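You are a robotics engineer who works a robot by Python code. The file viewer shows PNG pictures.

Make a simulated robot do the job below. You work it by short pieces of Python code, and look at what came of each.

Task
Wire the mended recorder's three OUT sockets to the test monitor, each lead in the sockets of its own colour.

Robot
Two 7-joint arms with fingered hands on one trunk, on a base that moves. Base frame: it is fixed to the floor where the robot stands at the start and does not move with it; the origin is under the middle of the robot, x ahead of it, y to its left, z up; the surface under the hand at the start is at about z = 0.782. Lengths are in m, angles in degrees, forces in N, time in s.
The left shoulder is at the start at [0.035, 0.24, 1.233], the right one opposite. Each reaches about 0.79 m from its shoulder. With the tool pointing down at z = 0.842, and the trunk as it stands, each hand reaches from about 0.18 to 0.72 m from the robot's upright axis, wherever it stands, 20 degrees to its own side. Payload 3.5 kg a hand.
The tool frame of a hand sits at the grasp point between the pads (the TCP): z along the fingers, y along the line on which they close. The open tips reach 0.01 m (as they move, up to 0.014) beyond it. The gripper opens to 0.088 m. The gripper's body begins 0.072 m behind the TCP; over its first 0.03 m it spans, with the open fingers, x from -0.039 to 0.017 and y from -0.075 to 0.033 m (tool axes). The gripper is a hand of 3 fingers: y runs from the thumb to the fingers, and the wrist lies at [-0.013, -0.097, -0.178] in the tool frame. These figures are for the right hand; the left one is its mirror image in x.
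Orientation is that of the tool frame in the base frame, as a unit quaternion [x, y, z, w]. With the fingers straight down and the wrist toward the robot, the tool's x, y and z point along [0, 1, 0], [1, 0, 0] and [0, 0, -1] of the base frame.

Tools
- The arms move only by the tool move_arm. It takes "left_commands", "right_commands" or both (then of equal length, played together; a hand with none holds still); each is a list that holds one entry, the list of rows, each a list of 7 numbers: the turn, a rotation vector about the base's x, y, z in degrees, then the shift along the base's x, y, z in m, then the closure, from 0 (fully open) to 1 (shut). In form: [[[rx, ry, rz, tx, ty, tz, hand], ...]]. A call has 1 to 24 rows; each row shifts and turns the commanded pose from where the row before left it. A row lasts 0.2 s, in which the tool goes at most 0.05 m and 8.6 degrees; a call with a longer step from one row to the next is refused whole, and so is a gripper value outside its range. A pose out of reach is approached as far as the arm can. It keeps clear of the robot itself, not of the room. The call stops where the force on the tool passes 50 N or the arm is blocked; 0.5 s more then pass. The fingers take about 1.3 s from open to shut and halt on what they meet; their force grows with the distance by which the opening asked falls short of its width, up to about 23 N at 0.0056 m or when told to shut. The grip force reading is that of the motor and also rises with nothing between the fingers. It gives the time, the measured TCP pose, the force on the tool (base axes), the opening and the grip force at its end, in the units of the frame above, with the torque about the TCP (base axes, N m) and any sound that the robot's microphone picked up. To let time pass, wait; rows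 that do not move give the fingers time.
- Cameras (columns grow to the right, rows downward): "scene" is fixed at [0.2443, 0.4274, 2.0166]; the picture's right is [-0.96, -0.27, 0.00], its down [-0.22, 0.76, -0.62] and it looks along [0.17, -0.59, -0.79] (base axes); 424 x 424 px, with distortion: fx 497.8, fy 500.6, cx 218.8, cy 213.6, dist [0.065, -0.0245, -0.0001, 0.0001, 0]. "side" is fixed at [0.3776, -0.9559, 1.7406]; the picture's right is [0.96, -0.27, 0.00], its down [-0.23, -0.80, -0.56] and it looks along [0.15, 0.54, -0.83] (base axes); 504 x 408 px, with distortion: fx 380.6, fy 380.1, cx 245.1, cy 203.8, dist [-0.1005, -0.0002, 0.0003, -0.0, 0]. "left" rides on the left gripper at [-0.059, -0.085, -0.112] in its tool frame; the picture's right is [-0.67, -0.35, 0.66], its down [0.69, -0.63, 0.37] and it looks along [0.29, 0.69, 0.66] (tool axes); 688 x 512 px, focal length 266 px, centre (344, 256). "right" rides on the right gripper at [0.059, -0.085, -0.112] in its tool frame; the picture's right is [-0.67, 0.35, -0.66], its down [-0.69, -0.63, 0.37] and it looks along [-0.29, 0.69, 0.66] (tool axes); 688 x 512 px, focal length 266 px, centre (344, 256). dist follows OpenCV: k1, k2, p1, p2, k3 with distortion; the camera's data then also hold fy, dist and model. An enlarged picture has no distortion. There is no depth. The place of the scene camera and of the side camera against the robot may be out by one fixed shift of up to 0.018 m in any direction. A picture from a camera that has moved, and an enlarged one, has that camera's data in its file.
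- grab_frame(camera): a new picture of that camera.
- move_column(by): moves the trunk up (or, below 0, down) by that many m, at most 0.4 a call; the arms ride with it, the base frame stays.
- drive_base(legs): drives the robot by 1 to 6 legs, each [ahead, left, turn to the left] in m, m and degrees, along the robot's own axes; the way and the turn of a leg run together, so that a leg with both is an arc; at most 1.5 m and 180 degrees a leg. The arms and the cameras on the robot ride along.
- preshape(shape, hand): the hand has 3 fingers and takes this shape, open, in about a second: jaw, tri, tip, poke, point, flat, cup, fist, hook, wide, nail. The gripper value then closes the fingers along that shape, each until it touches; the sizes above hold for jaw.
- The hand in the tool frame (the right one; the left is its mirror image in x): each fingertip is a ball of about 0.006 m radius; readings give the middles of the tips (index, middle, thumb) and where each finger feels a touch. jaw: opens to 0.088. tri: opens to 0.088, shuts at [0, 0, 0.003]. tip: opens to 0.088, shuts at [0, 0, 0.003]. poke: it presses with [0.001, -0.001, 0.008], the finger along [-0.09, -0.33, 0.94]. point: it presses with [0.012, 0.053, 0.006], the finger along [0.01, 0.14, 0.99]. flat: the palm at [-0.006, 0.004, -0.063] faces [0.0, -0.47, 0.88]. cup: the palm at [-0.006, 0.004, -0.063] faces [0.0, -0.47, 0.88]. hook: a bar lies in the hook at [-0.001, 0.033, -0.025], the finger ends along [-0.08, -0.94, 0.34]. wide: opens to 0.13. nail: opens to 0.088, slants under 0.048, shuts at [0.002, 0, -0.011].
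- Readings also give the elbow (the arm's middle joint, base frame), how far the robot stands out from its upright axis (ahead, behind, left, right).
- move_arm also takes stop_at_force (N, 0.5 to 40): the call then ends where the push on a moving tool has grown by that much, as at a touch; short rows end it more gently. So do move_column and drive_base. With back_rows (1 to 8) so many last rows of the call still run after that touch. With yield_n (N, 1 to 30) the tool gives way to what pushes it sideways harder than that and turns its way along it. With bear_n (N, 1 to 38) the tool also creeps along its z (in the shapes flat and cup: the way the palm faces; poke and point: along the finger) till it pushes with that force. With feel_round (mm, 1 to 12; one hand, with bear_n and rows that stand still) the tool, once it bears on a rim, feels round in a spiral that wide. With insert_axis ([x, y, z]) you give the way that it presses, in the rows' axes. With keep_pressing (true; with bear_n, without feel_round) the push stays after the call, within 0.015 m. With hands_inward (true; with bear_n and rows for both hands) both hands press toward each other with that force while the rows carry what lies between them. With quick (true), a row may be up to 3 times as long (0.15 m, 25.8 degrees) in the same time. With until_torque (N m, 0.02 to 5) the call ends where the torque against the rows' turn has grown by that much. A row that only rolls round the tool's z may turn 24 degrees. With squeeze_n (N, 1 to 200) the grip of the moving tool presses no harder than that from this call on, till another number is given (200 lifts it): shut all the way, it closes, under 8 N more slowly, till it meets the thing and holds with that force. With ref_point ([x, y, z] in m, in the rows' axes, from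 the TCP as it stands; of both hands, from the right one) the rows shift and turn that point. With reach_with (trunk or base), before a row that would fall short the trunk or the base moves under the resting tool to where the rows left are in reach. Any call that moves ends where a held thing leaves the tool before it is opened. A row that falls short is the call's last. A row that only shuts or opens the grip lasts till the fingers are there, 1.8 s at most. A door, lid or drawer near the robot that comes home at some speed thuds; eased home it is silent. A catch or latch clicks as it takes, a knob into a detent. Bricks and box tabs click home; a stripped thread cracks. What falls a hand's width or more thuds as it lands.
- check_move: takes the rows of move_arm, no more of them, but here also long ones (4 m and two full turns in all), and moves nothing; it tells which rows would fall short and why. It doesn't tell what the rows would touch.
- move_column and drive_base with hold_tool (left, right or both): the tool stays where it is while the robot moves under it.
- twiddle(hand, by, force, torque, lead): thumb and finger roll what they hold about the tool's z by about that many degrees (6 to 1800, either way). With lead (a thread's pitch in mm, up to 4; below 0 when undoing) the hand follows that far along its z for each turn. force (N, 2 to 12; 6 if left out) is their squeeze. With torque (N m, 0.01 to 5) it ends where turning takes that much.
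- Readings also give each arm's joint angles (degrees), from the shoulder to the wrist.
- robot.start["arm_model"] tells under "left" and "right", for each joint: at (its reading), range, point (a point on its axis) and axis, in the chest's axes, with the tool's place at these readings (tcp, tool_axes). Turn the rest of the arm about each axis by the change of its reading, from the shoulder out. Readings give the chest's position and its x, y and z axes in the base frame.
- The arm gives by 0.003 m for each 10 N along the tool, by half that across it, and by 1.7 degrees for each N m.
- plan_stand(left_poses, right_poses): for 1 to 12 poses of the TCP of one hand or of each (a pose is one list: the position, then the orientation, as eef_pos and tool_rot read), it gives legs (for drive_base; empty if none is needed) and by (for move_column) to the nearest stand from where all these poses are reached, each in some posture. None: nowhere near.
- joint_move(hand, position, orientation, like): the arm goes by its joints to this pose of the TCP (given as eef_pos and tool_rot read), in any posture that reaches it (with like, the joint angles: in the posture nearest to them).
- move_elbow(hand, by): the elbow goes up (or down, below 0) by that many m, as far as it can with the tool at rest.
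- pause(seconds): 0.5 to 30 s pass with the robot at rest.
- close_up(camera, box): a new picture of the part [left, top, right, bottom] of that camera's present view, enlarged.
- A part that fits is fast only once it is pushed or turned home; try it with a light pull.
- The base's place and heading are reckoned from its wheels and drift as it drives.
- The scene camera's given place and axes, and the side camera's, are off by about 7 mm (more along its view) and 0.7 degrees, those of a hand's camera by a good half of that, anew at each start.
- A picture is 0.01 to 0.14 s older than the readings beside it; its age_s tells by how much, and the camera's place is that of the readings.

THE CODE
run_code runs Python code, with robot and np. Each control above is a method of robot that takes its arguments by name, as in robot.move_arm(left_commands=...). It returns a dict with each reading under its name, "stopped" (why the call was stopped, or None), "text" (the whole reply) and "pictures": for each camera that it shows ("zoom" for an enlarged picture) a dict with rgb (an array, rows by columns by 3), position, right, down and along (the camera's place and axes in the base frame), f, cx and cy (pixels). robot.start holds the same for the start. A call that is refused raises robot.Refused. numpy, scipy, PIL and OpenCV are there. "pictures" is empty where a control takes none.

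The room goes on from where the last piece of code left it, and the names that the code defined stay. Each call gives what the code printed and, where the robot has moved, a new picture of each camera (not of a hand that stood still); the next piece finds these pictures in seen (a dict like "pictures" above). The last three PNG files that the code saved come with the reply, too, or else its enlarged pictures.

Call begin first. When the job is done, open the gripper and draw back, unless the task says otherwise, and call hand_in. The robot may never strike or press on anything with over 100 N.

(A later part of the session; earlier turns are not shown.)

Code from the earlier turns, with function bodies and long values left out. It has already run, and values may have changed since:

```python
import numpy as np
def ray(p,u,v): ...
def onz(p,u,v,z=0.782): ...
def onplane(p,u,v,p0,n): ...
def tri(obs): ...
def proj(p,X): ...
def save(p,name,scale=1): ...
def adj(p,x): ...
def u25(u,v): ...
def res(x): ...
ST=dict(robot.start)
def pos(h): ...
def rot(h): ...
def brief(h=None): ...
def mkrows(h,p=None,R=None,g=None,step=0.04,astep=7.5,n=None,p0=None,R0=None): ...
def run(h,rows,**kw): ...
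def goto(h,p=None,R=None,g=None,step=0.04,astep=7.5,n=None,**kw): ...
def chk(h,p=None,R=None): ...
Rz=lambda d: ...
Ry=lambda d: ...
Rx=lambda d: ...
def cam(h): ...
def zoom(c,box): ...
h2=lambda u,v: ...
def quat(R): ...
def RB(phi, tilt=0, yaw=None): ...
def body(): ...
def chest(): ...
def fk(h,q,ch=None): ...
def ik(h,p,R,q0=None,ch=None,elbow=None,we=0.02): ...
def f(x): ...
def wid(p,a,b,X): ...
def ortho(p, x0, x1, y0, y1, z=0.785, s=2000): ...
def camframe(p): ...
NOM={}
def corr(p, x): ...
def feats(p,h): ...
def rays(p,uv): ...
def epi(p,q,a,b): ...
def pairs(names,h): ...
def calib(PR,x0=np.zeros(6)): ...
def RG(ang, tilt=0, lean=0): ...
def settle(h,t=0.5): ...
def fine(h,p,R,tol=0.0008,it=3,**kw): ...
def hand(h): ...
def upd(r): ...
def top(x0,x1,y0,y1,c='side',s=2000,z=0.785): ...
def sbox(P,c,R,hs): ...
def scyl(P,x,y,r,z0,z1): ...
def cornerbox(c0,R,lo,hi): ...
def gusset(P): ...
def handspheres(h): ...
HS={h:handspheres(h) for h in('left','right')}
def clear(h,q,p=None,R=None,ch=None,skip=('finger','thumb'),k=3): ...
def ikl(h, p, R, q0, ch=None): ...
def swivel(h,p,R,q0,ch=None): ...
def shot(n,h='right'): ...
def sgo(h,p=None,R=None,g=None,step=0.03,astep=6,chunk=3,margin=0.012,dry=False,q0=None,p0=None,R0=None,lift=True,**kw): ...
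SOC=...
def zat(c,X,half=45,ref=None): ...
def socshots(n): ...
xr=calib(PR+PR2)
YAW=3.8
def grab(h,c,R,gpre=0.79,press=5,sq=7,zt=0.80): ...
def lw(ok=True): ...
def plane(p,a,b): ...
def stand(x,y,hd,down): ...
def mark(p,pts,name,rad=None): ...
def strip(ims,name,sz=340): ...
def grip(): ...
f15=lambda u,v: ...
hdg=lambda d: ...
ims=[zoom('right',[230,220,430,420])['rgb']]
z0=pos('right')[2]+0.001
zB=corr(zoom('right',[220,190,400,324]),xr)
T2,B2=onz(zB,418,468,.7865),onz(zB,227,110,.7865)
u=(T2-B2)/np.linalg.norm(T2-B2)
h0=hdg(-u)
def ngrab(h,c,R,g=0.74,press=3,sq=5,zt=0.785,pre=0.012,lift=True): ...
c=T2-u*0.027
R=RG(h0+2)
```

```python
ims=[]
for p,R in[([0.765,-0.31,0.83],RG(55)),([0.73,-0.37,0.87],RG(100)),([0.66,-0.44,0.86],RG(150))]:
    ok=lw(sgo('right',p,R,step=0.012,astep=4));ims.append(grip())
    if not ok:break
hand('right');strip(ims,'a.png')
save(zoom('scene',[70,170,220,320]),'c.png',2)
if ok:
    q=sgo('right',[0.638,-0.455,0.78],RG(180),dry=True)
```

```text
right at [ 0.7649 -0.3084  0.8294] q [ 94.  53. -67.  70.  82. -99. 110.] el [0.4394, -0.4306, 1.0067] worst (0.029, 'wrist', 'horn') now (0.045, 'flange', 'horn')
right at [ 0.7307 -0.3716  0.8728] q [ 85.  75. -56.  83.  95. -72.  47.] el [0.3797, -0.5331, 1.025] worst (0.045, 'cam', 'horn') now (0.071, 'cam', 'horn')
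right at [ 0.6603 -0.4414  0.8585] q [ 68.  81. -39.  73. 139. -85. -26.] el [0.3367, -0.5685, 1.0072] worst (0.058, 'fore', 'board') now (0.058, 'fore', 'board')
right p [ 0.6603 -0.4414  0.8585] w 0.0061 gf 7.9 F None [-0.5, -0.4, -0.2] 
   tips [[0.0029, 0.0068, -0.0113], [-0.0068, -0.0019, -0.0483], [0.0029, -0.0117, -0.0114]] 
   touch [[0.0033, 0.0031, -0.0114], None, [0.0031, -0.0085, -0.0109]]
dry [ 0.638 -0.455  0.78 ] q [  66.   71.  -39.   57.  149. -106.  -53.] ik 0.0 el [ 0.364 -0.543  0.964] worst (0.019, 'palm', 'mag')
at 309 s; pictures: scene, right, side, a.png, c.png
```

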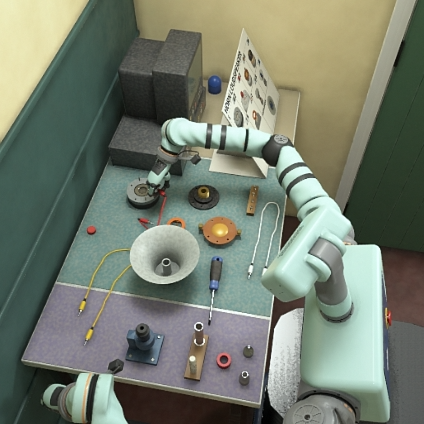

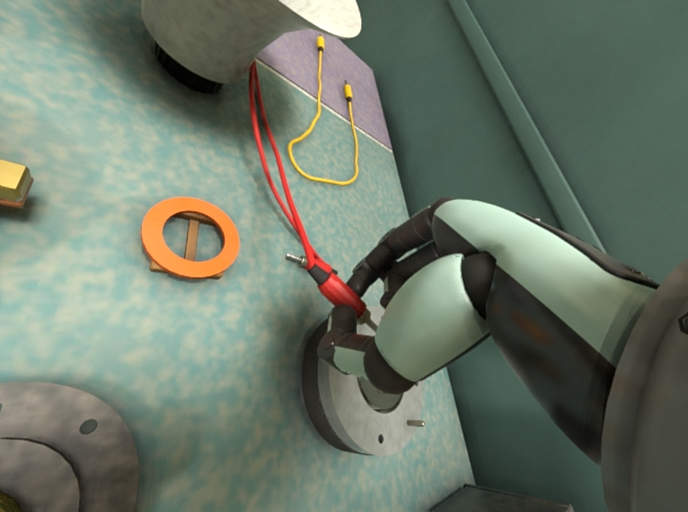

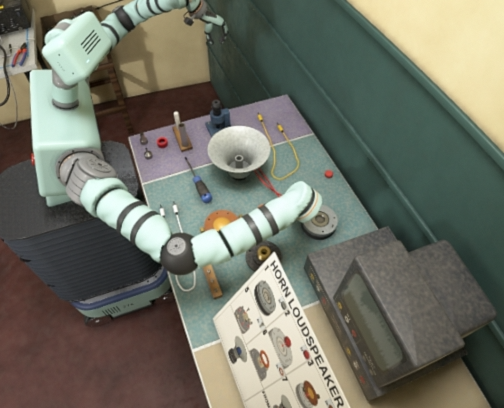

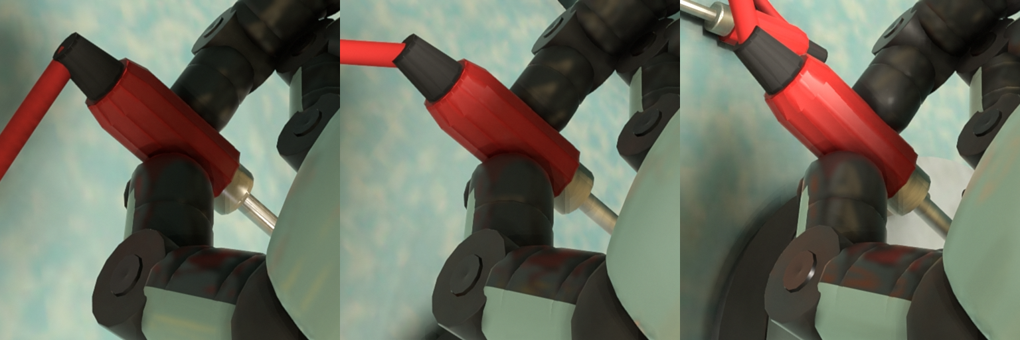

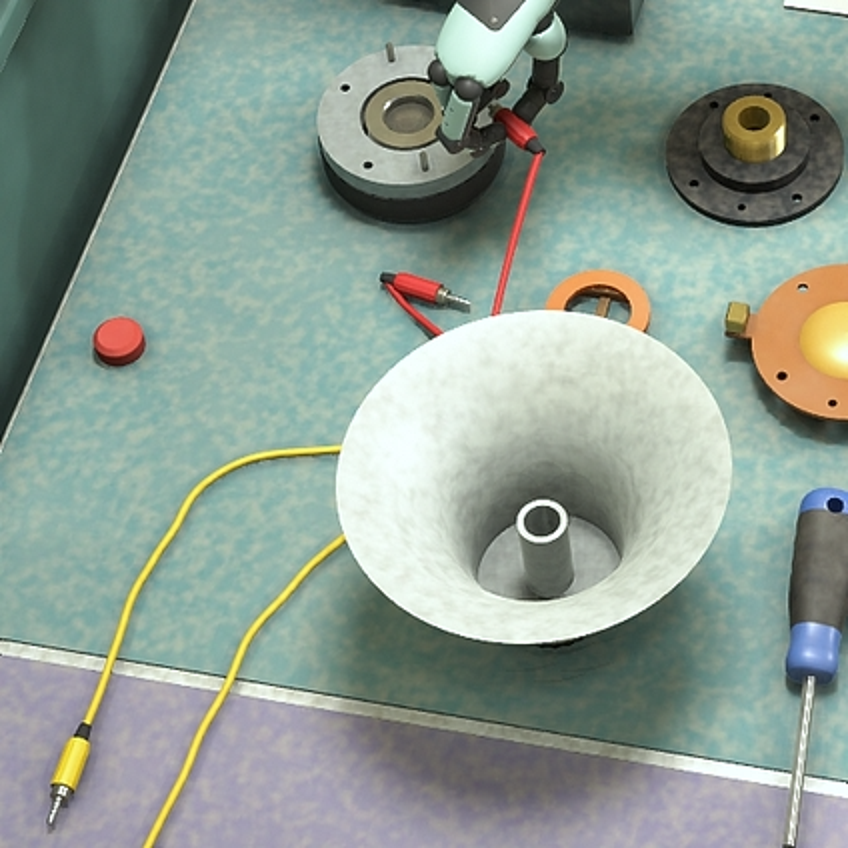

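```python
ok=lw(sgo('right',[0.646,-0.447,0.83],RG(172),step=0.01,astep=4)) and lw(sgo('right',[0.647,-0.447,0.785],RG(172),step=0.008,astep=4,margin=0.005))
r=run('right',[[0,0,0,0,0,-0.0015,1.0]]*8,stop_at_force=2);hand('right');ims=[grip()]
run('right',[[0,0,0,0,0,0,0.76]]);settle('right');ims.append(grip())
run('right',[[0,0,0,0,0,0.008,0.76]]*7);ims.append(grip());strip(ims,'a.png')
ok=sgo('right',[0.65,-0.45,0.88],RG(150)) and sgo('right',[0.66,-0.46,0.89],RG(90))
shot('t')
save(zoom('scene',[70,170,220,320]),'c.png',2)
```

```text
right at [ 0.6469 -0.4463  0.8276] q [  69.   75.  -38.   63.  149. -102.  -43.] el [0.3552, -0.5561, 0.9884] worst (0.056, 'fore', 'board') now (0.058, 'fore', 'board')
right at [ 0.6477 -0.4458  0.7865] q [ 65.  72. -40.  62. 146. -97. -48.] el [0.3532, -0.5513, 0.9725] worst (0.019, 'palm', 'mag') now (0.02, 'palm', 'mag')
stopped: stopped in row 8 (right hand): the force on the tool changed by as much as was asked; the commanded pose now lies on the row's line, as far along as the tool got
right p [ 0.6466 -0.4451  0.776 ] w 0.006 gf 7.8 F None [0.2, 0.3, -0.3] 
   tips [[0.0029, 0.0068, -0.0113], [-0.0068, -0.0019, -0.0483], [0.0016, -0.0125, -0.0122]] 
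   touch [[0.0033, 0.0043, -0.0111], None, [0.0021, -0.0074, -0.011]]
right at [ 0.6503 -0.4473  0.8814] q [ 68.  84. -38.  75. 141. -87. -24.] el [0.3271, -0.5741, 1.0197] worst (0.051, 'fore', 'board') now (0.054, 'fore', 'board')
right at [ 0.6588 -0.4614  0.8892] q [ 71.  94. -47.  98.  98. -70.  54.] el [0.2912, -0.5913, 1.0583] worst (0.055, 'fore', 'board') now (0.1, 'fore', 'board')
at 325 s; pictures: scene, right, side, a.png, c.png
```

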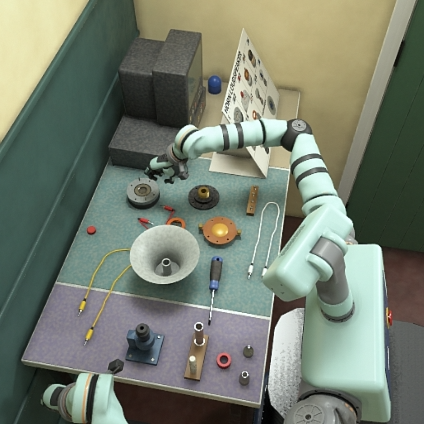

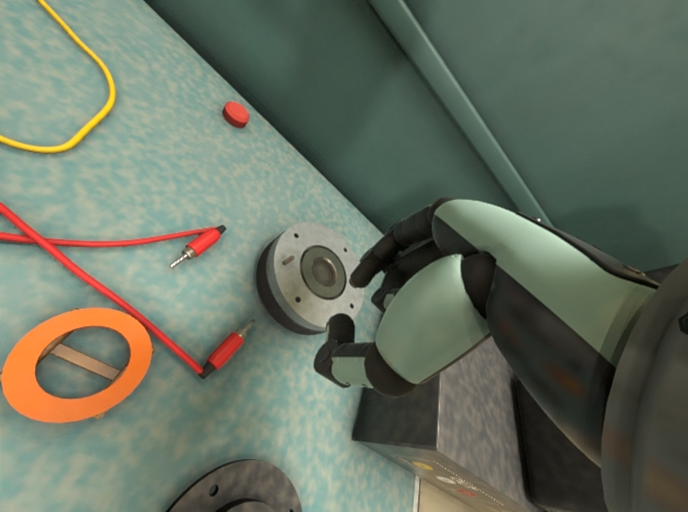

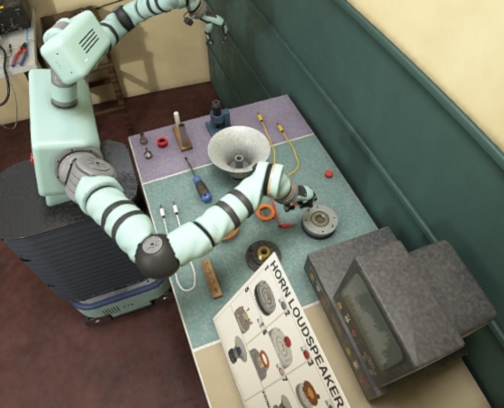

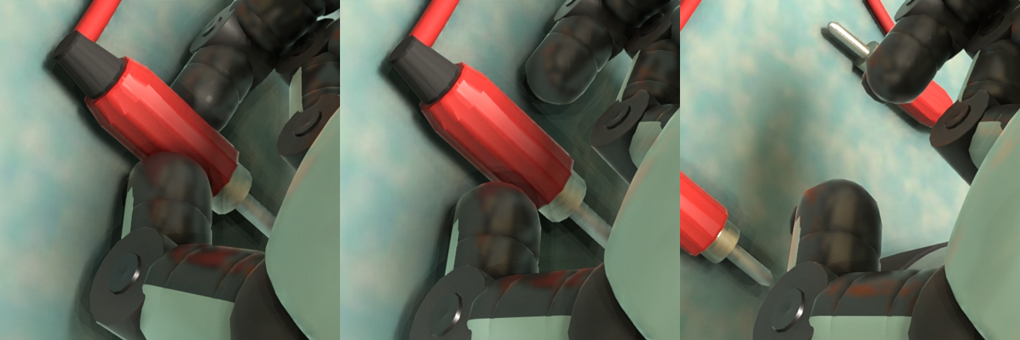

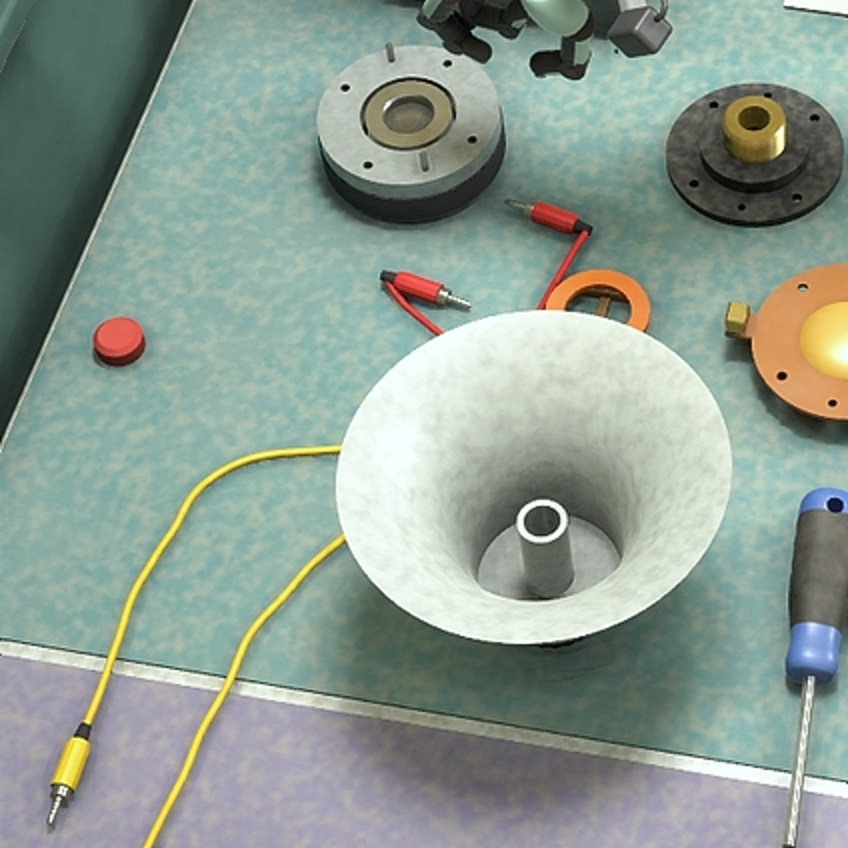

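```python
zA=corr(zoom('right',[160,290,300,394]),xr)
def handspheres2():
    L=[('finger',[0.003,0.008,-0.011],0.007),('finger',[0.003,0.024,-0.019],0.008),('finger',[0.005,0.044,-0.034],0.010),('finger',[0.005,0.036,-0.065],0.012),('finger',[-0.012,0.03,-0.027],0.01),
       ('thumb',[0.002,-0.012,-0.011],0.007),('thumb',[0.001,-0.036,-0.013],0.010),('thumb',[0,-0.045,-0.045],0.013)]
    for y in(0.008,-0.02,-0.05): L.append(('palm',[-0.011,y,-0.09],0.028))
    L.append(('flange',[-0.013,-0.058,-0.127],0.042))
    c,C=NOM['right'];c=c+C@xr[:3];L.append(('cam',c-0.012*C[:,2],0.021));L.append(('cam',(c+np.array([-0.013,-0.07,-0.14]))/2,0.013))
    return [n for n,_,_ in L],np.array([p for _,p,_ in L]),np.array([r for _,_,r in L])
HS['right']=handspheres2()
NP=np.array([np.cos(np.radians(YAW)),np.sin(np.radians(YAW)),0]);TP=np.array([-NP[1],NP[0],0]);UP=np.array([0,0,1.])
def tipdef(t,L=0.034): return np.array([0.0025,-0.002,-0.011])+L*np.array([np.cos(np.radians(t)),0,np.sin(np.radians(t))])
for phi,t in[(35,8),(42,8),(42,12),(42,4),(48,8)]:
    R=RB(phi,t);p=SOC['mr']+0.0135*NP-R@tipdef(t);print(phi,t,p,R@[np.cos(np.radians(t)),0,np.sin(np.radians(t))])
    for a,q,e,el,c in swivel('right',p,R,[60,50,0,50,20,-100,120])[1:4]: print('   ',a,q.round(0),round(e,4),el.round(3),c)
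    print('   ',[c for c in clear('right',q,p,R,k=9,skip=('upper','fore'))][:5])
```

```text
35 8 [ 0.6403 -0.8219  0.8896] [ 0.9978  0.0663 -0.    ]
    20 [ 53.  51.  29.  58. -12. -79.  82.] 0.0 [ 0.352 -0.517  0.883] [(0.012, 'flange', 'mon'), (0.016, 'fore', 'board'), (0.016, 'upper', 'strip'), (0.036, 'flange', 'gusset')]
    40 [ 49.  60.  14.  58.   4. -85.  94.] 0.0 [ 0.332 -0.546  0.903] [(0.003, 'fore', 'board'), (0.012, 'flange', 'mon'), (0.036, 'flange', 'gusset'), (0.044, 'upper', 'strip')]
    60 [ 48.  70.  -3.  58.  20. -88. 105.] 0.0 [ 0.318 -0.569  0.935] [(-0.009, 'fore', 'board'), (0.012, 'flange', 'mon'), (0.036, 'flange', 'gusset'), (0.049, 'palm', 'rec')]
    [(0.011, 'finger', 'mon'), (0.012, 'thumb', 'rec'), (0.036, 'flange', 'gusset'), (0.039, 'wrist', 'board'), (0.088, 'thumb', 'table')]
42 8 [ 0.6404 -0.8228  0.8907] [ 0.9978  0.0663 -0.    ]
    20 [ 51.  49.  30.  60. -22. -74.  84.] 0.0 [ 0.347 -0.511  0.869] [(0.004, 'upper', 'strip'), (0.014, 'flange', 'mon'), (0.027, 'fore', 'board'), (0.032, 'upper', 'table')]
    40 [ 47.  58.  14.  59.  -6. -82.  96.] 0.0 [ 0.328 -0.542  0.889] [(0.014, 'flange', 'mon'), (0.014, 'fore', 'board'), (0.034, 'cam', 'rec'), (0.034, 'flange', 'gusset')]
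    60 [ 45.  68.  -2.  59.  10. -87. 108.] 0.0 [ 0.314 -0.566  0.922] [(0.001, 'fore', 'board'), (0.014, 'flange', 'mon'), (0.034, 'cam', 'rec'), (0.034, 'flange', 'gusset')]
    [(0.01, 'thumb', 'rec'), (0.011, 'finger', 'mon'), (0.034, 'flange', 'gusset'), (0.05, 'wrist', 'board'), (0.084, 'thumb', 'table')]
42 12 [ 0.6412 -0.8228  0.8906] [ 0.9978  0.0663 -0.    ]
    20 [ 48.  48.  31.  63. -21. -71.  83.] 0.0 [ 0.339 -0.513  0.861] [(0.002, 'upper', 'strip'), (0.021, 'flange', 'mon'), (0.022, 'fore', 'board'), (0.024, 'upper', 'table')]
    40 [ 44.  58.  17.  62.  -5. -79.  96.] 0.0 [ 0.317 -0.546  0.883] [(0.007, 'fore', 'board'), (0.021, 'flange', 'mon'), (0.026, 'flange', 'gusset'), (0.035, 'upper', 'strip')]
    60 [ 42.  68.   0.  62.  10. -83. 108.] 0.0 [ 0.303 -0.572  0.917] [(-0.005, 'fore', 'board'), (0.021, 'flange', 'mon'), (0.026, 'flange', 'gusset'), (0.036, 'cam', 'rec')]
    [(0.01, 'thumb', 'rec'), (0.012, 'thumb', 'mon'), (0.026, 'flange', 'gusset'), (0.041, 'wrist', 'board'), (0.084, 'thumb', 'table')]
42 4 [ 0.6396 -0.8228  0.8907] [ 0.9978  0.0663 -0.    ]
    20 [ 54.  49.  28.  56. -24. -77.  85.] 0.0 [ 0.356 -0.509  0.878] [(0.007, 'flange', 'mon'), (0.01, 'upper', 'strip'), (0.032, 'cam', 'rec'), (0.033, 'fore', 'board')]
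    40 [ 50.  58.  12.  56.  -6. -85.  96.] 0.0 [ 0.338 -0.538  0.897] [(0.007, 'flange', 'mon'), (0.021, 'fore', 'board'), (0.032, 'cam', 'rec'), (0.035, 'upper', 'strip')]
    60 [ 49.  67.  -6.  56.  11. -90. 107.] 0.0 [ 0.326 -0.56   0.927] [(0.007, 'flange', 'mon'), (0.009, 'fore', 'board'), (0.032, 'cam', 'rec'), (0.042, 'flange', 'gusset')]
    [(0.007, 'flange', 'mon'), (0.01, 'thumb', 'rec'), (0.042, 'flange', 'gusset'), (0.059, 'wrist', 'board'), (0.084, 'thumb', 'table')]
48 8 [ 0.6405 -0.8235  0.8916] [ 0.9978  0.0663 -0.    ]
    20 [ 49.  47.  30.  60. -31. -70.  87.] 0.0 [ 0.344 -0.507  0.858] [(-0.003, 'upper', 'strip'), (0.016, 'flange', 'mon'), (0.02, 'cam', 'rec'), (0.021, 'upper', 'table')]
    40 [ 45.  56.  15.  60. -14. -79.  98.] 0.0 [ 0.325 -0.539  0.879] [(0.016, 'flange', 'mon'), (0.02, 'cam', 'rec'), (0.022, 'fore', 'board'), (0.027, 'upper', 'strip')]
    60 [ 44.  66.  -2.  60.   2. -85. 110.] 0.0 [ 0.312 -0.564  0.912] [(0.01, 'fore', 'board'), (0.016, 'flange', 'mon'), (0.02, 'cam', 'rec'), (0.032, 'flange', 'gusset')]
    [(0.009, 'thumb', 'rec'), (0.011, 'finger', 'mon'), (0.032, 'flange', 'gusset'), (0.06, 'wrist', 'board'), (0.082, 'thumb', 'table')]
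at 325 s; pictures: 512_zoom.png
```

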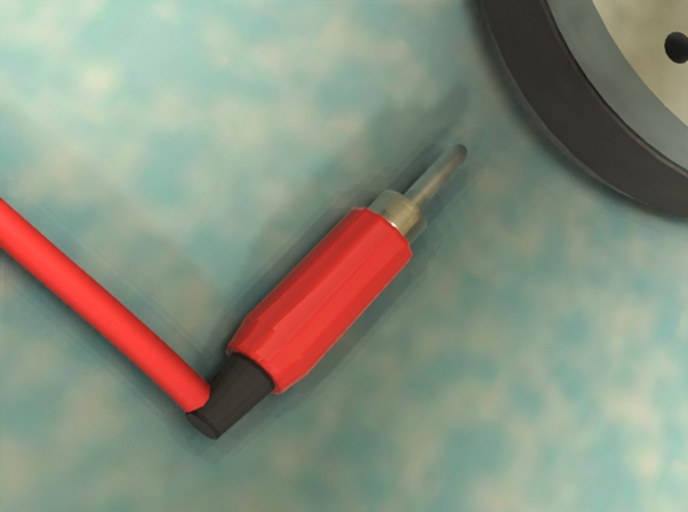

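```python
for dn in(0.15,0.17):
  ch=stand(0.0105,-0.1015,5.4,dn)
  for phi,t in[(42,6)]:
    for dep in(0.0135,-0.006):
      R=RB(phi,t);p=SOC['mr']+dep*NP-R@tipdef(t);print(dn,phi,t,dep)
      for a,q,e,el,c in swivel('right',p,R,[60,50,0,50,20,-100,120],ch)[0:4]: print('   ',a,q.round(0),round(e,4),el.round(3),c[:3])
```

```text
0.15 42 6 0.0135
    0 [ 57.  42.  37.  38. -51. -61.  93.] 0.0 [ 0.354 -0.481  0.948] [(0.01, 'flange', 'mon'), (0.031, 'fore', 'board'), (0.033, 'cam', 'rec')]
    20 [ 55.  47.  23.  38. -36. -67.  97.] 0.0 [ 0.345 -0.497  0.951] [(0.01, 'flange', 'mon'), (0.025, 'fore', 'board'), (0.033, 'cam', 'rec')]
    40 [ 53.  53.   5.  38. -18. -72. 105.] 0.0 [ 0.335 -0.516  0.963] [(0.01, 'flange', 'mon'), (0.017, 'fore', 'board'), (0.033, 'cam', 'rec')]
    60 [ 53.  59. -15.  38.  -0. -76. 113.] 0.0 [ 0.33  -0.531  0.98 ] [(0.01, 'flange', 'mon'), (0.011, 'fore', 'board'), (0.033, 'cam', 'rec')]
0.15 42 6 -0.006
    0 [ 52.  39.  41.  48. -48. -62.  86.] 0.0 [ 0.34  -0.478  0.922] [(0.019, 'cam', 'mon'), (0.02, 'flange', 'gusset'), (0.025, 'fore', 'board')]
    20 [ 48.  45.  26.  48. -32. -69.  93.] 0.0 [ 0.325 -0.502  0.927] [(0.018, 'fore', 'board'), (0.019, 'cam', 'mon'), (0.02, 'flange', 'gusset')]
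    40 [ 46.  53.   9.  48. -14. -76. 103.] 0.0 [ 0.312 -0.528  0.943] [(0.008, 'fore', 'board'), (0.019, 'cam', 'mon'), (0.02, 'flange', 'gusset')]
    60 [ 46.  61. -10.  48.   3. -81. 113.] 0.0 [ 0.304 -0.548  0.968] [(0.0, 'fore', 'board'), (0.019, 'cam', 'mon'), (0.02, 'flange', 'gusset')]
0.17 42 6 0.0135
    0 [ 57.  42.  39.  47. -46. -63.  85.] 0.0 [ 0.359 -0.48   0.915] [(0.01, 'flange', 'mon'), (0.033, 'cam', 'rec'), (0.035, 'fore', 'board')]
    20 [ 53.  47.  25.  46. -30. -70.  92.] 0.0 [ 0.345 -0.502  0.92 ] [(0.01, 'flange', 'mon'), (0.026, 'fore', 'board'), (0.033, 'cam', 'rec')]
    40 [ 51.  55.   8.  46. -13. -77. 101.] 0.0 [ 0.332 -0.526  0.935] [(0.01, 'flange', 'mon'), (0.016, 'fore', 'board'), (0.033, 'cam', 'rec')]
    60 [ 51.  63. -11.  46.   4. -81. 111.] 0.0 [ 0.324 -0.545  0.958] [(0.007, 'fore', 'board'), (0.01, 'flange', 'mon'), (0.033, 'cam', 'rec')]
0.17 42 6 -0.006
    0 [ 53.  39.  42.  55. -43. -64.  80.] 0.0 [ 0.346 -0.477  0.894] [(0.019, 'cam', 'mon'), (0.02, 'flange', 'gusset'), (0.027, 'fore', 'board')]
    20 [ 48.  46.  28.  55. -28. -72.  89.] 0.0 [ 0.327 -0.506  0.9  ] [(0.019, 'cam', 'mon'), (0.019, 'fore', 'board'), (0.02, 'flange', 'gusset')]
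    40 [ 45.  55.  12.  54. -10. -80.  99.] 0.0 [ 0.311 -0.536  0.919] [(0.007, 'fore', 'board'), (0.019, 'cam', 'mon'), (0.02, 'flange', 'gusset')]
    60 [ 44.  64.  -6.  54.   6. -85. 111.] 0.0 [ 0.301 -0.559  0.948] [(-0.003, 'fore', 'board'), (0.019, 'cam', 'mon'), (0.02, 'flange', 'gusset')]
at 325 s; pictures: none, as the robot has not moved
```

```python
upd(robot.move_column(by=0.052,hold_tool='both'));body()
ok=sgo('right',[0.64,-0.52,0.90],RB(10,3,yaw=30),lift=False) and sgo('right',[0.615,-0.62,0.90],RB(30,6),lift=False)
upd(robot.move_elbow(hand='right',by=-0.06));brief('right')
R=RB(42,6);pre=SOC['mr']-0.006*NP-R@tipdef(6)
ok=ok and sgo('right',pre+0.10*TP,R,lift=False,step=0.015,stop_at_force=4)
upd(robot.move_elbow(hand='right',by=-0.04));brief('right');print(clear('right',ST['right_joint angles']))
save(zoom('side',[200,190,400,352]),'a.png',2);save(zoom('scene',[150,60,290,200]),'b.png',2)
```

```text
base [0.0104, -0.1014, 5.4] chest [0.0557, -0.0951, 1.0788] tilt 13.2 travel [-0.161, 0.294] out [0.663, 0.245, 0.529, 0.571]
right at [ 0.6412 -0.5199  0.8995] q [  71.   82.  -60.   97.   79. -108.  136.] el [0.3116, -0.5684, 1.0873] worst (0.103, 'cam', 'horn') now (0.113, 'palm', 'rec')
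right at [ 0.6121 -0.6185  0.9013] q [  70.   81.  -67.   90.   77. -131.  165.] el [0.3105, -0.5694, 1.079] worst (0.079, 'palm', 'board') now (0.079, 'palm', 'board')
right pos [ 0.6124 -0.6185  0.9009] F [-0.2, -0.7, 0.5] w 0.0207 gf 0.1 q [53.1, 73.0, -40.2, 89.0, 67.5, -138.6, 158.7] el [0.3053, -0.5676, 1.0248]
right at [ 0.615  -0.7257  0.8899] q [  51.   77.  -49.   75.   44. -113.  147.] el [0.2913, -0.5784, 1.0316] worst (0.033, 'cam', 'rec') now (0.033, 'cam', 'rec')
right pos [ 0.6143 -0.7246  0.8905] F [0.5, -0.4, 1.3] w 0.0207 gf 0.2 q [43.6, 71.2, -31.9, 75.2, 35.0, -113.9, 138.9] el [0.2853, -0.5745, 0.9936]
[(0.038, 'cam', 'rec'), (0.051, 'palm', 'mon'), (0.055, 'palm', 'gusset')]
at 340 s; pictures: scene, right, side, a.png, b.png
```

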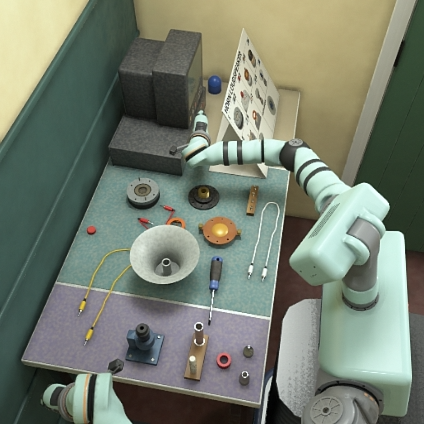

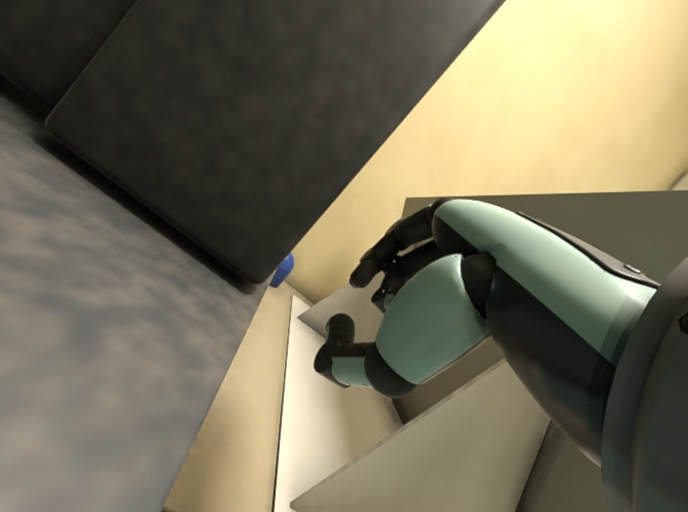

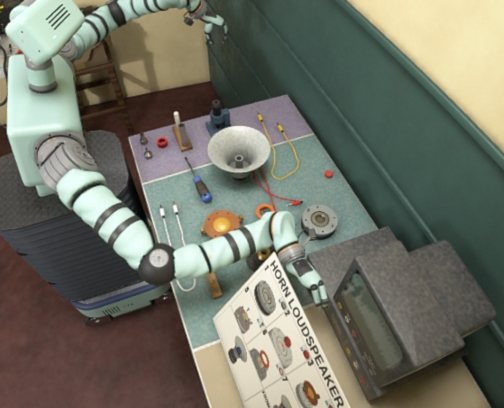

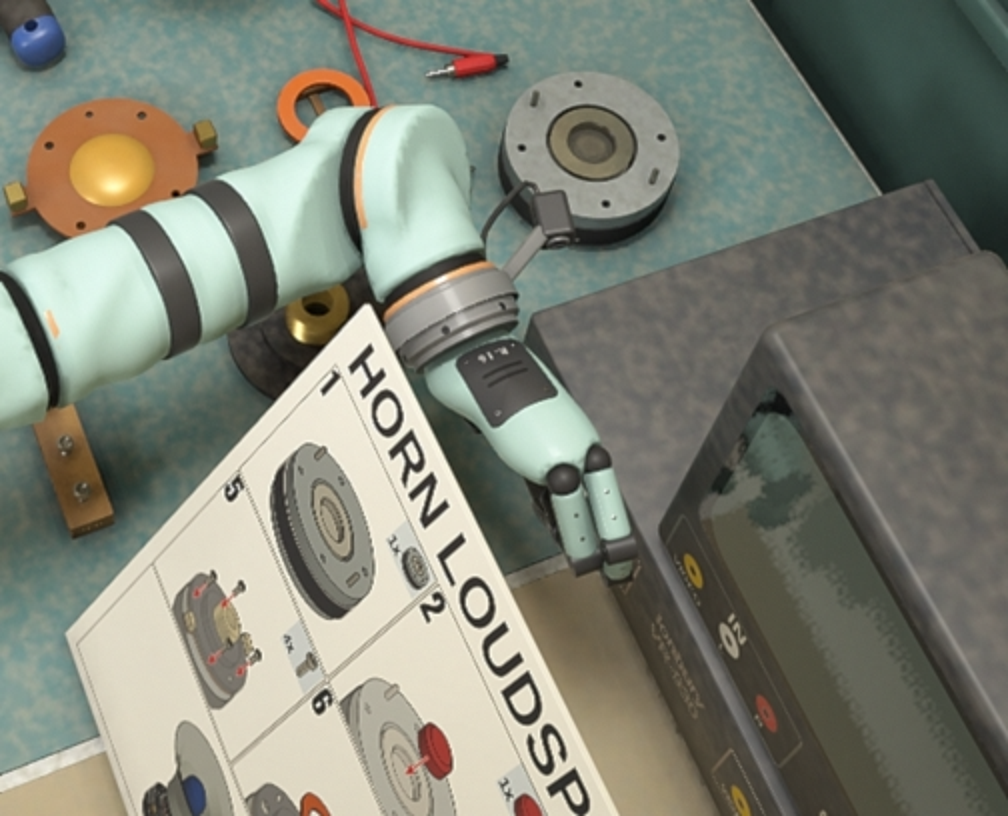

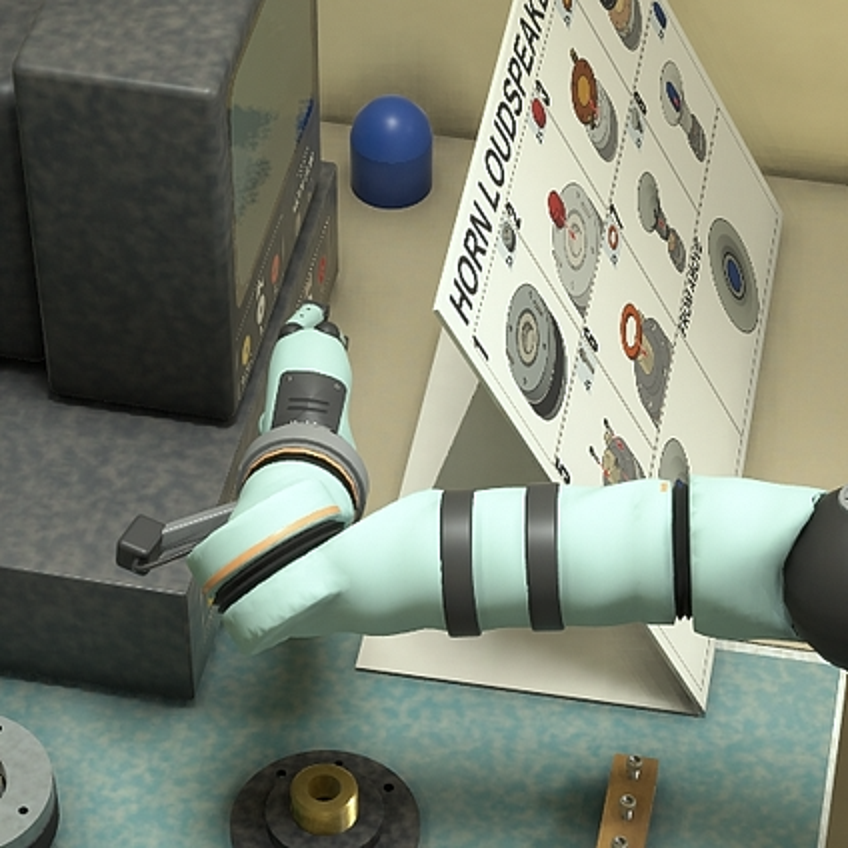

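```python
upd(robot.move_elbow(hand='right',by=-0.09));brief('right');print(clear('right',ST['right_joint angles']))
ok=sgo('right',pre+0.04*TP,R,lift=False,step=0.01,stop_at_force=4,margin=0.008)
upd(robot.move_elbow(hand='right',by=-0.04));brief('right')
ok=ok and sgo('right',pre,R,lift=False,step=0.008,stop_at_force=4,margin=0.008)
settle('right');print(clear('right',ST['right_joint angles'],pos('right'),rot('right'),k=5))
save(zoom('side',[200,190,400,352]),'a.png',2);save(zoom('scene',[150,60,290,200]),'b.png',2)
```

```text
right pos [ 0.6138 -0.7249  0.8902] F [-0.3, 0.3, -0.1] w 0.0207 gf 0.1 q [36.7, 49.7, 3.7, 74.9, 0.5, -103.9, 111.8] el [0.2859, -0.5265, 0.9053]
[(0.037, 'cam', 'rec'), (0.051, 'palm', 'mon'), (0.054, 'palm', 'gusset')]
right at [ 0.6179 -0.7837  0.8889] q [ 39.  55.   2.  62.  -0. -91. 110.] el [0.2899, -0.5431, 0.9328] worst (0.03, 'fore', 'board') now (0.03, 'fore', 'board')
right pos [ 0.618  -0.7838  0.8894] F [-0.2, -1.0, 0.0] w 0.0207 gf 0.1 q [43.3, 40.5, 26.0, 62.2, -27.3, -78.6, 92.4] el [0.315, -0.4888, 0.8963]
right at [ 0.622  -0.8256  0.8927] q [ 46.  46.  25.  51. -28. -71.  93.] el [0.3224, -0.5093, 0.9262] worst (0.017, 'fore', 'board') now (0.017, 'fore', 'board')
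[(0.017, 'fore', 'board'), (0.018, 'cam', 'mon'), (0.021, 'flange', 'gusset'), (0.034, 'cam', 'rec'), (0.067, 'upper', 'strip')]
at 349 s; pictures: scene, right, side, a.png, b.png
```

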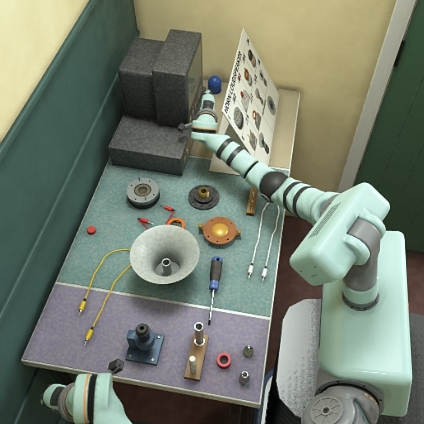

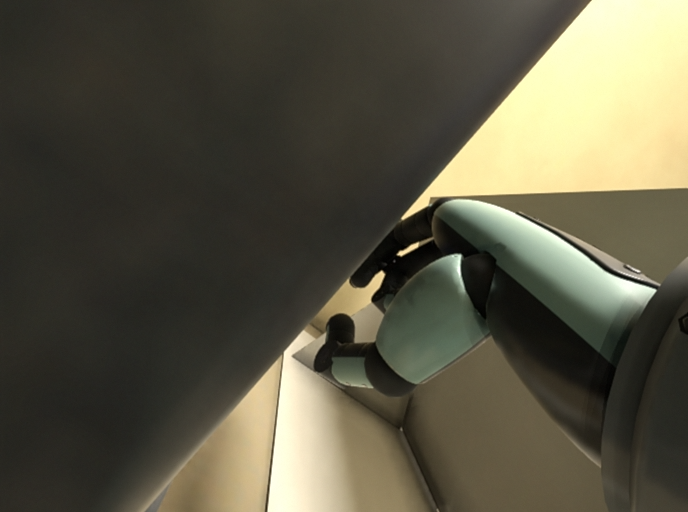

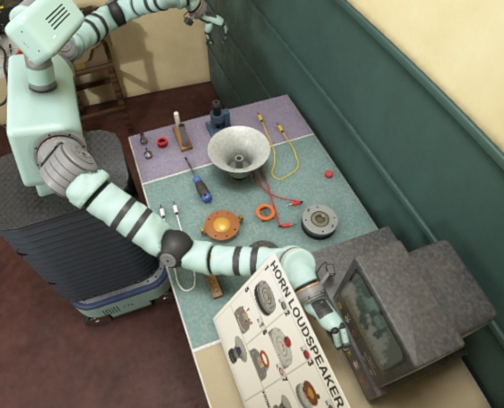

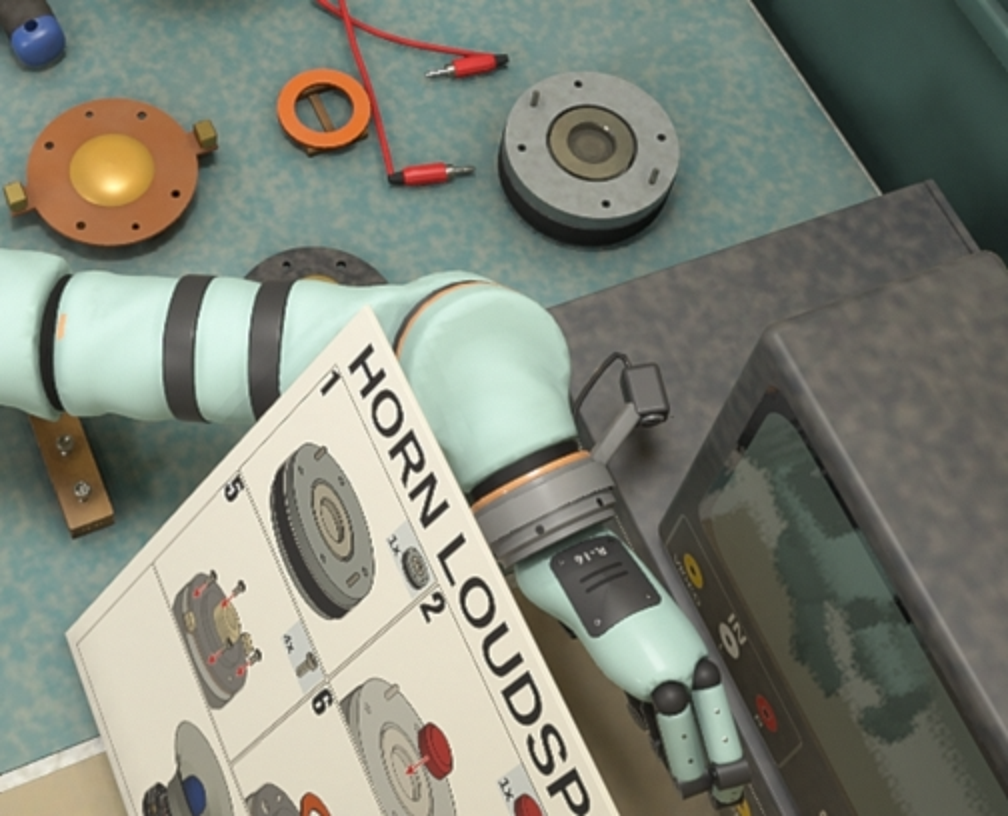

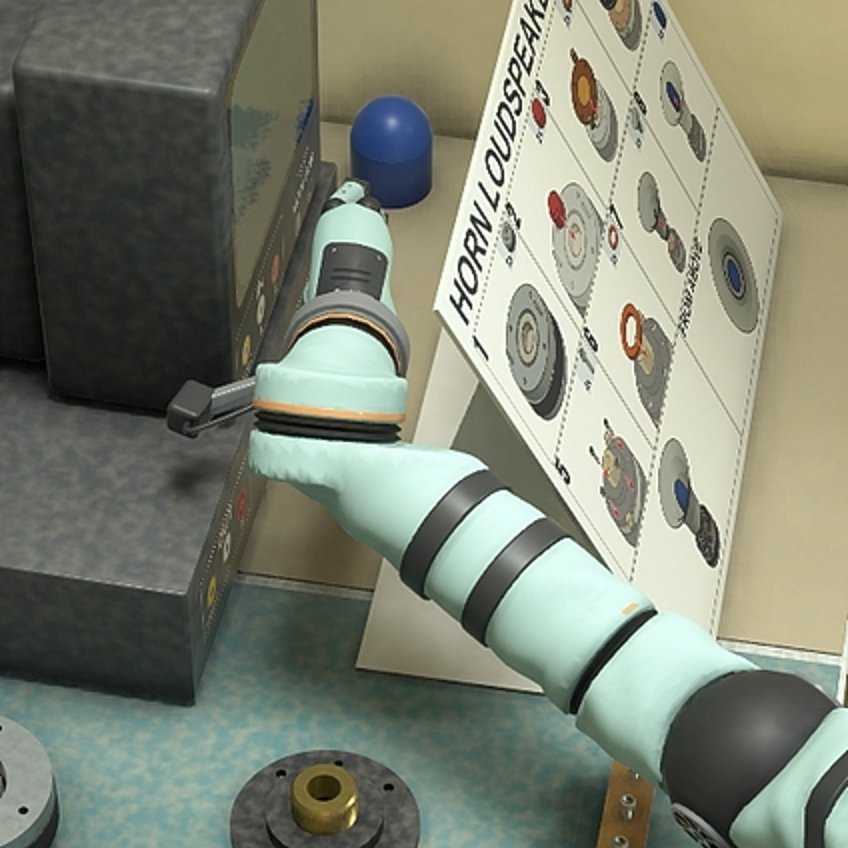

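```python
r=goto('right',pre+0.021*NP,R,step=0.002,stop_at_force=3);settle('right');brief('right');print(clear('right',ST['right_joint angles'],pos('right'),rot('right'),k=4,skip=()))
save(zoom('side',[310,295,394,363]),'a.png',1.5);save(zoom('scene',[165,75,236,146]),'b.png',1.5)
goto('right',pre,R,step=0.005)
ok=sgo('right',pre+0.19*TP,R,lift=False,step=0.02,margin=0.008)
ok=ok and sgo('right',[0.635,-0.53,0.90],RB(10,6,yaw=0))
T2,B2=onz(zA,465,147,.7865),onz(zA,202,424,.7865);print(T2,B2,np.linalg.norm(T2-B2),hdg(T2-B2))
u=(T2-B2)/np.linalg.norm(T2-B2);c=T2-0.034*u
ok=ok and sgo('right',[c[0]-0.005,c[1],0.835],RG(hdg(u),tilt=7))
shot('t');zB=corr(zat('right',(T2+B2)/2,70),xr);save(zB,'c.png')
```

```text
right pos [ 0.6427 -0.821   0.8892] F [-0.3, -0.9, 0.4] w 0.0207 gf 0.1 q [52.1, 47.0, 21.8, 42.0, -31.2, -68.7, 96.3] el [0.3434, -0.5026, 0.9453]
[(0.007, 'finger', 'mon'), (0.007, 'thumb', 'rec'), (0.026, 'fore', 'board'), (0.041, 'flange', 'gusset')]
HALT before [ 0.608  -0.6346  0.8907] (0.003, 'upper', 'table') ik 0.0 [ 41.  21.  23.  87. -33. -97.  91.]
[ 0.6695 -0.4512  0.7865] [ 0.6178 -0.4441  0.7865] 0.05213956391432947 -7.9220784478837
at 358 s; pictures: scene, right, side, a.png, b.png, c.png
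```

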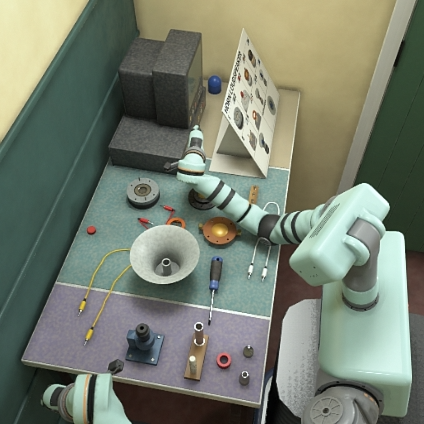

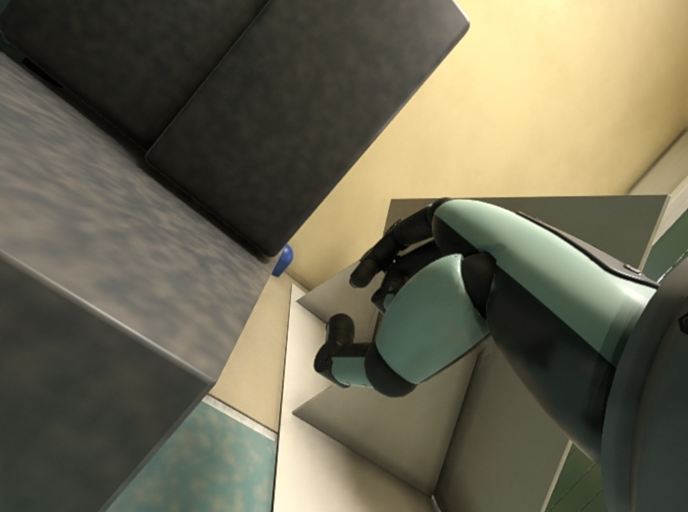

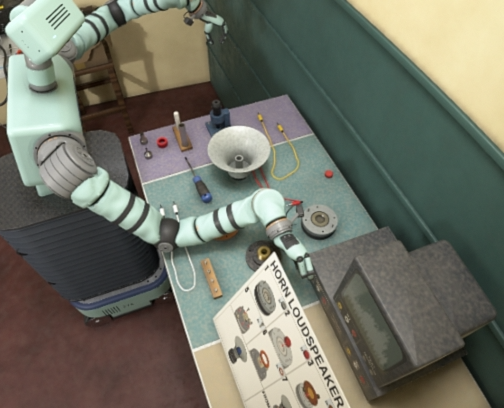

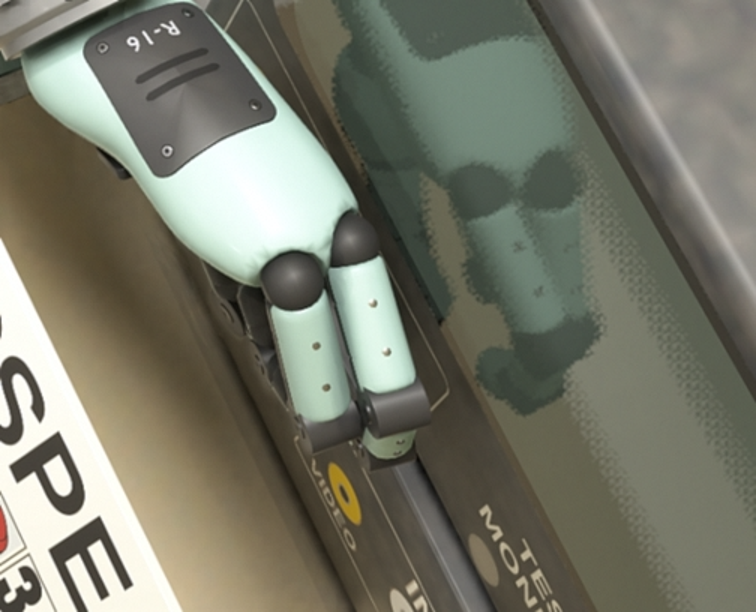

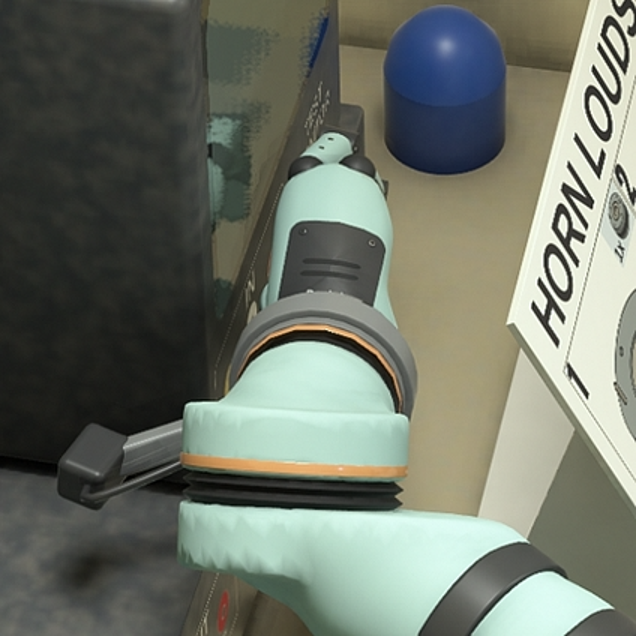

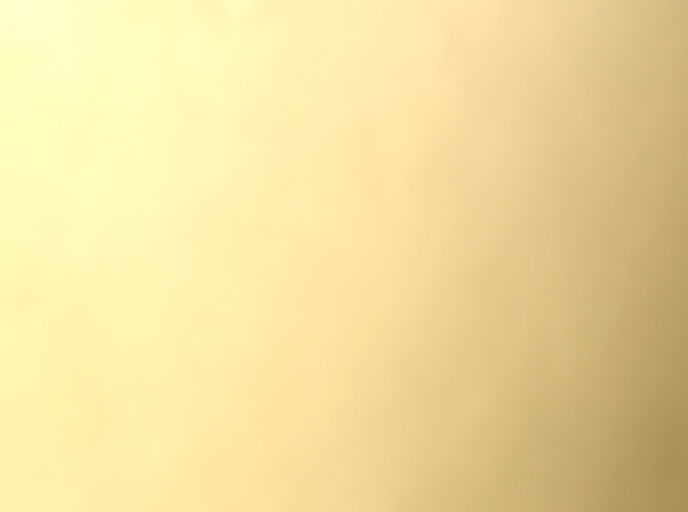

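```python
upd(robot.move_elbow(hand='right',by=0.08));brief('right')
ok=sgo('right',[0.61,-0.62,0.905],RB(25,6)) and sgo('right',[0.635,-0.52,0.90],RB(5,6,yaw=0))
ok=ok and sgo('right',[c[0]-0.005,c[1],0.835],RG(hdg(u),tilt=7))
shot('t');zB=corr(zat('right',(T2+B2)/2,70),xr);save(zB,'c.png')
```

```text
right pos [ 0.6097 -0.6547  0.891 ] F [0.0, 0.2, 0.7] w 0.0207 gf 0.2 q [37.7, 54.3, -11.2, 85.2, 20.7, -127.8, 131.3] el [0.2853, -0.5373, 0.9222]
right at [ 0.6082 -0.6177  0.9041] q [  41.   47.    2.   90.   34. -138.  127.] el [0.3039, -0.5093, 0.9067] worst (0.059, 'upper', 'strip') now (0.059, 'upper', 'strip')
right at [ 0.6355 -0.5192  0.899 ] q [  56.   26.   17.   84.   32. -154.  129.] el [0.3688, -0.4, 0.9004] worst (0.041, 'upper', 'dia') now (0.041, 'upper', 'dia')
  elbow up [0.3938, -0.2501, 0.9383]
  elbow up [0.3993, -0.2208, 0.9825]
  elbow up [0.3843, -0.183, 0.989]
right at [ 0.632  -0.4489  0.8377] q [ 90. -14.  87.  83. -71. -85.  85.] el [0.3813, -0.1733, 0.9859] worst (0.031, 'fore', 'horn') now (0.048, 'fore', 'horn')
at 368 s; pictures: scene, right, side, c.png
```

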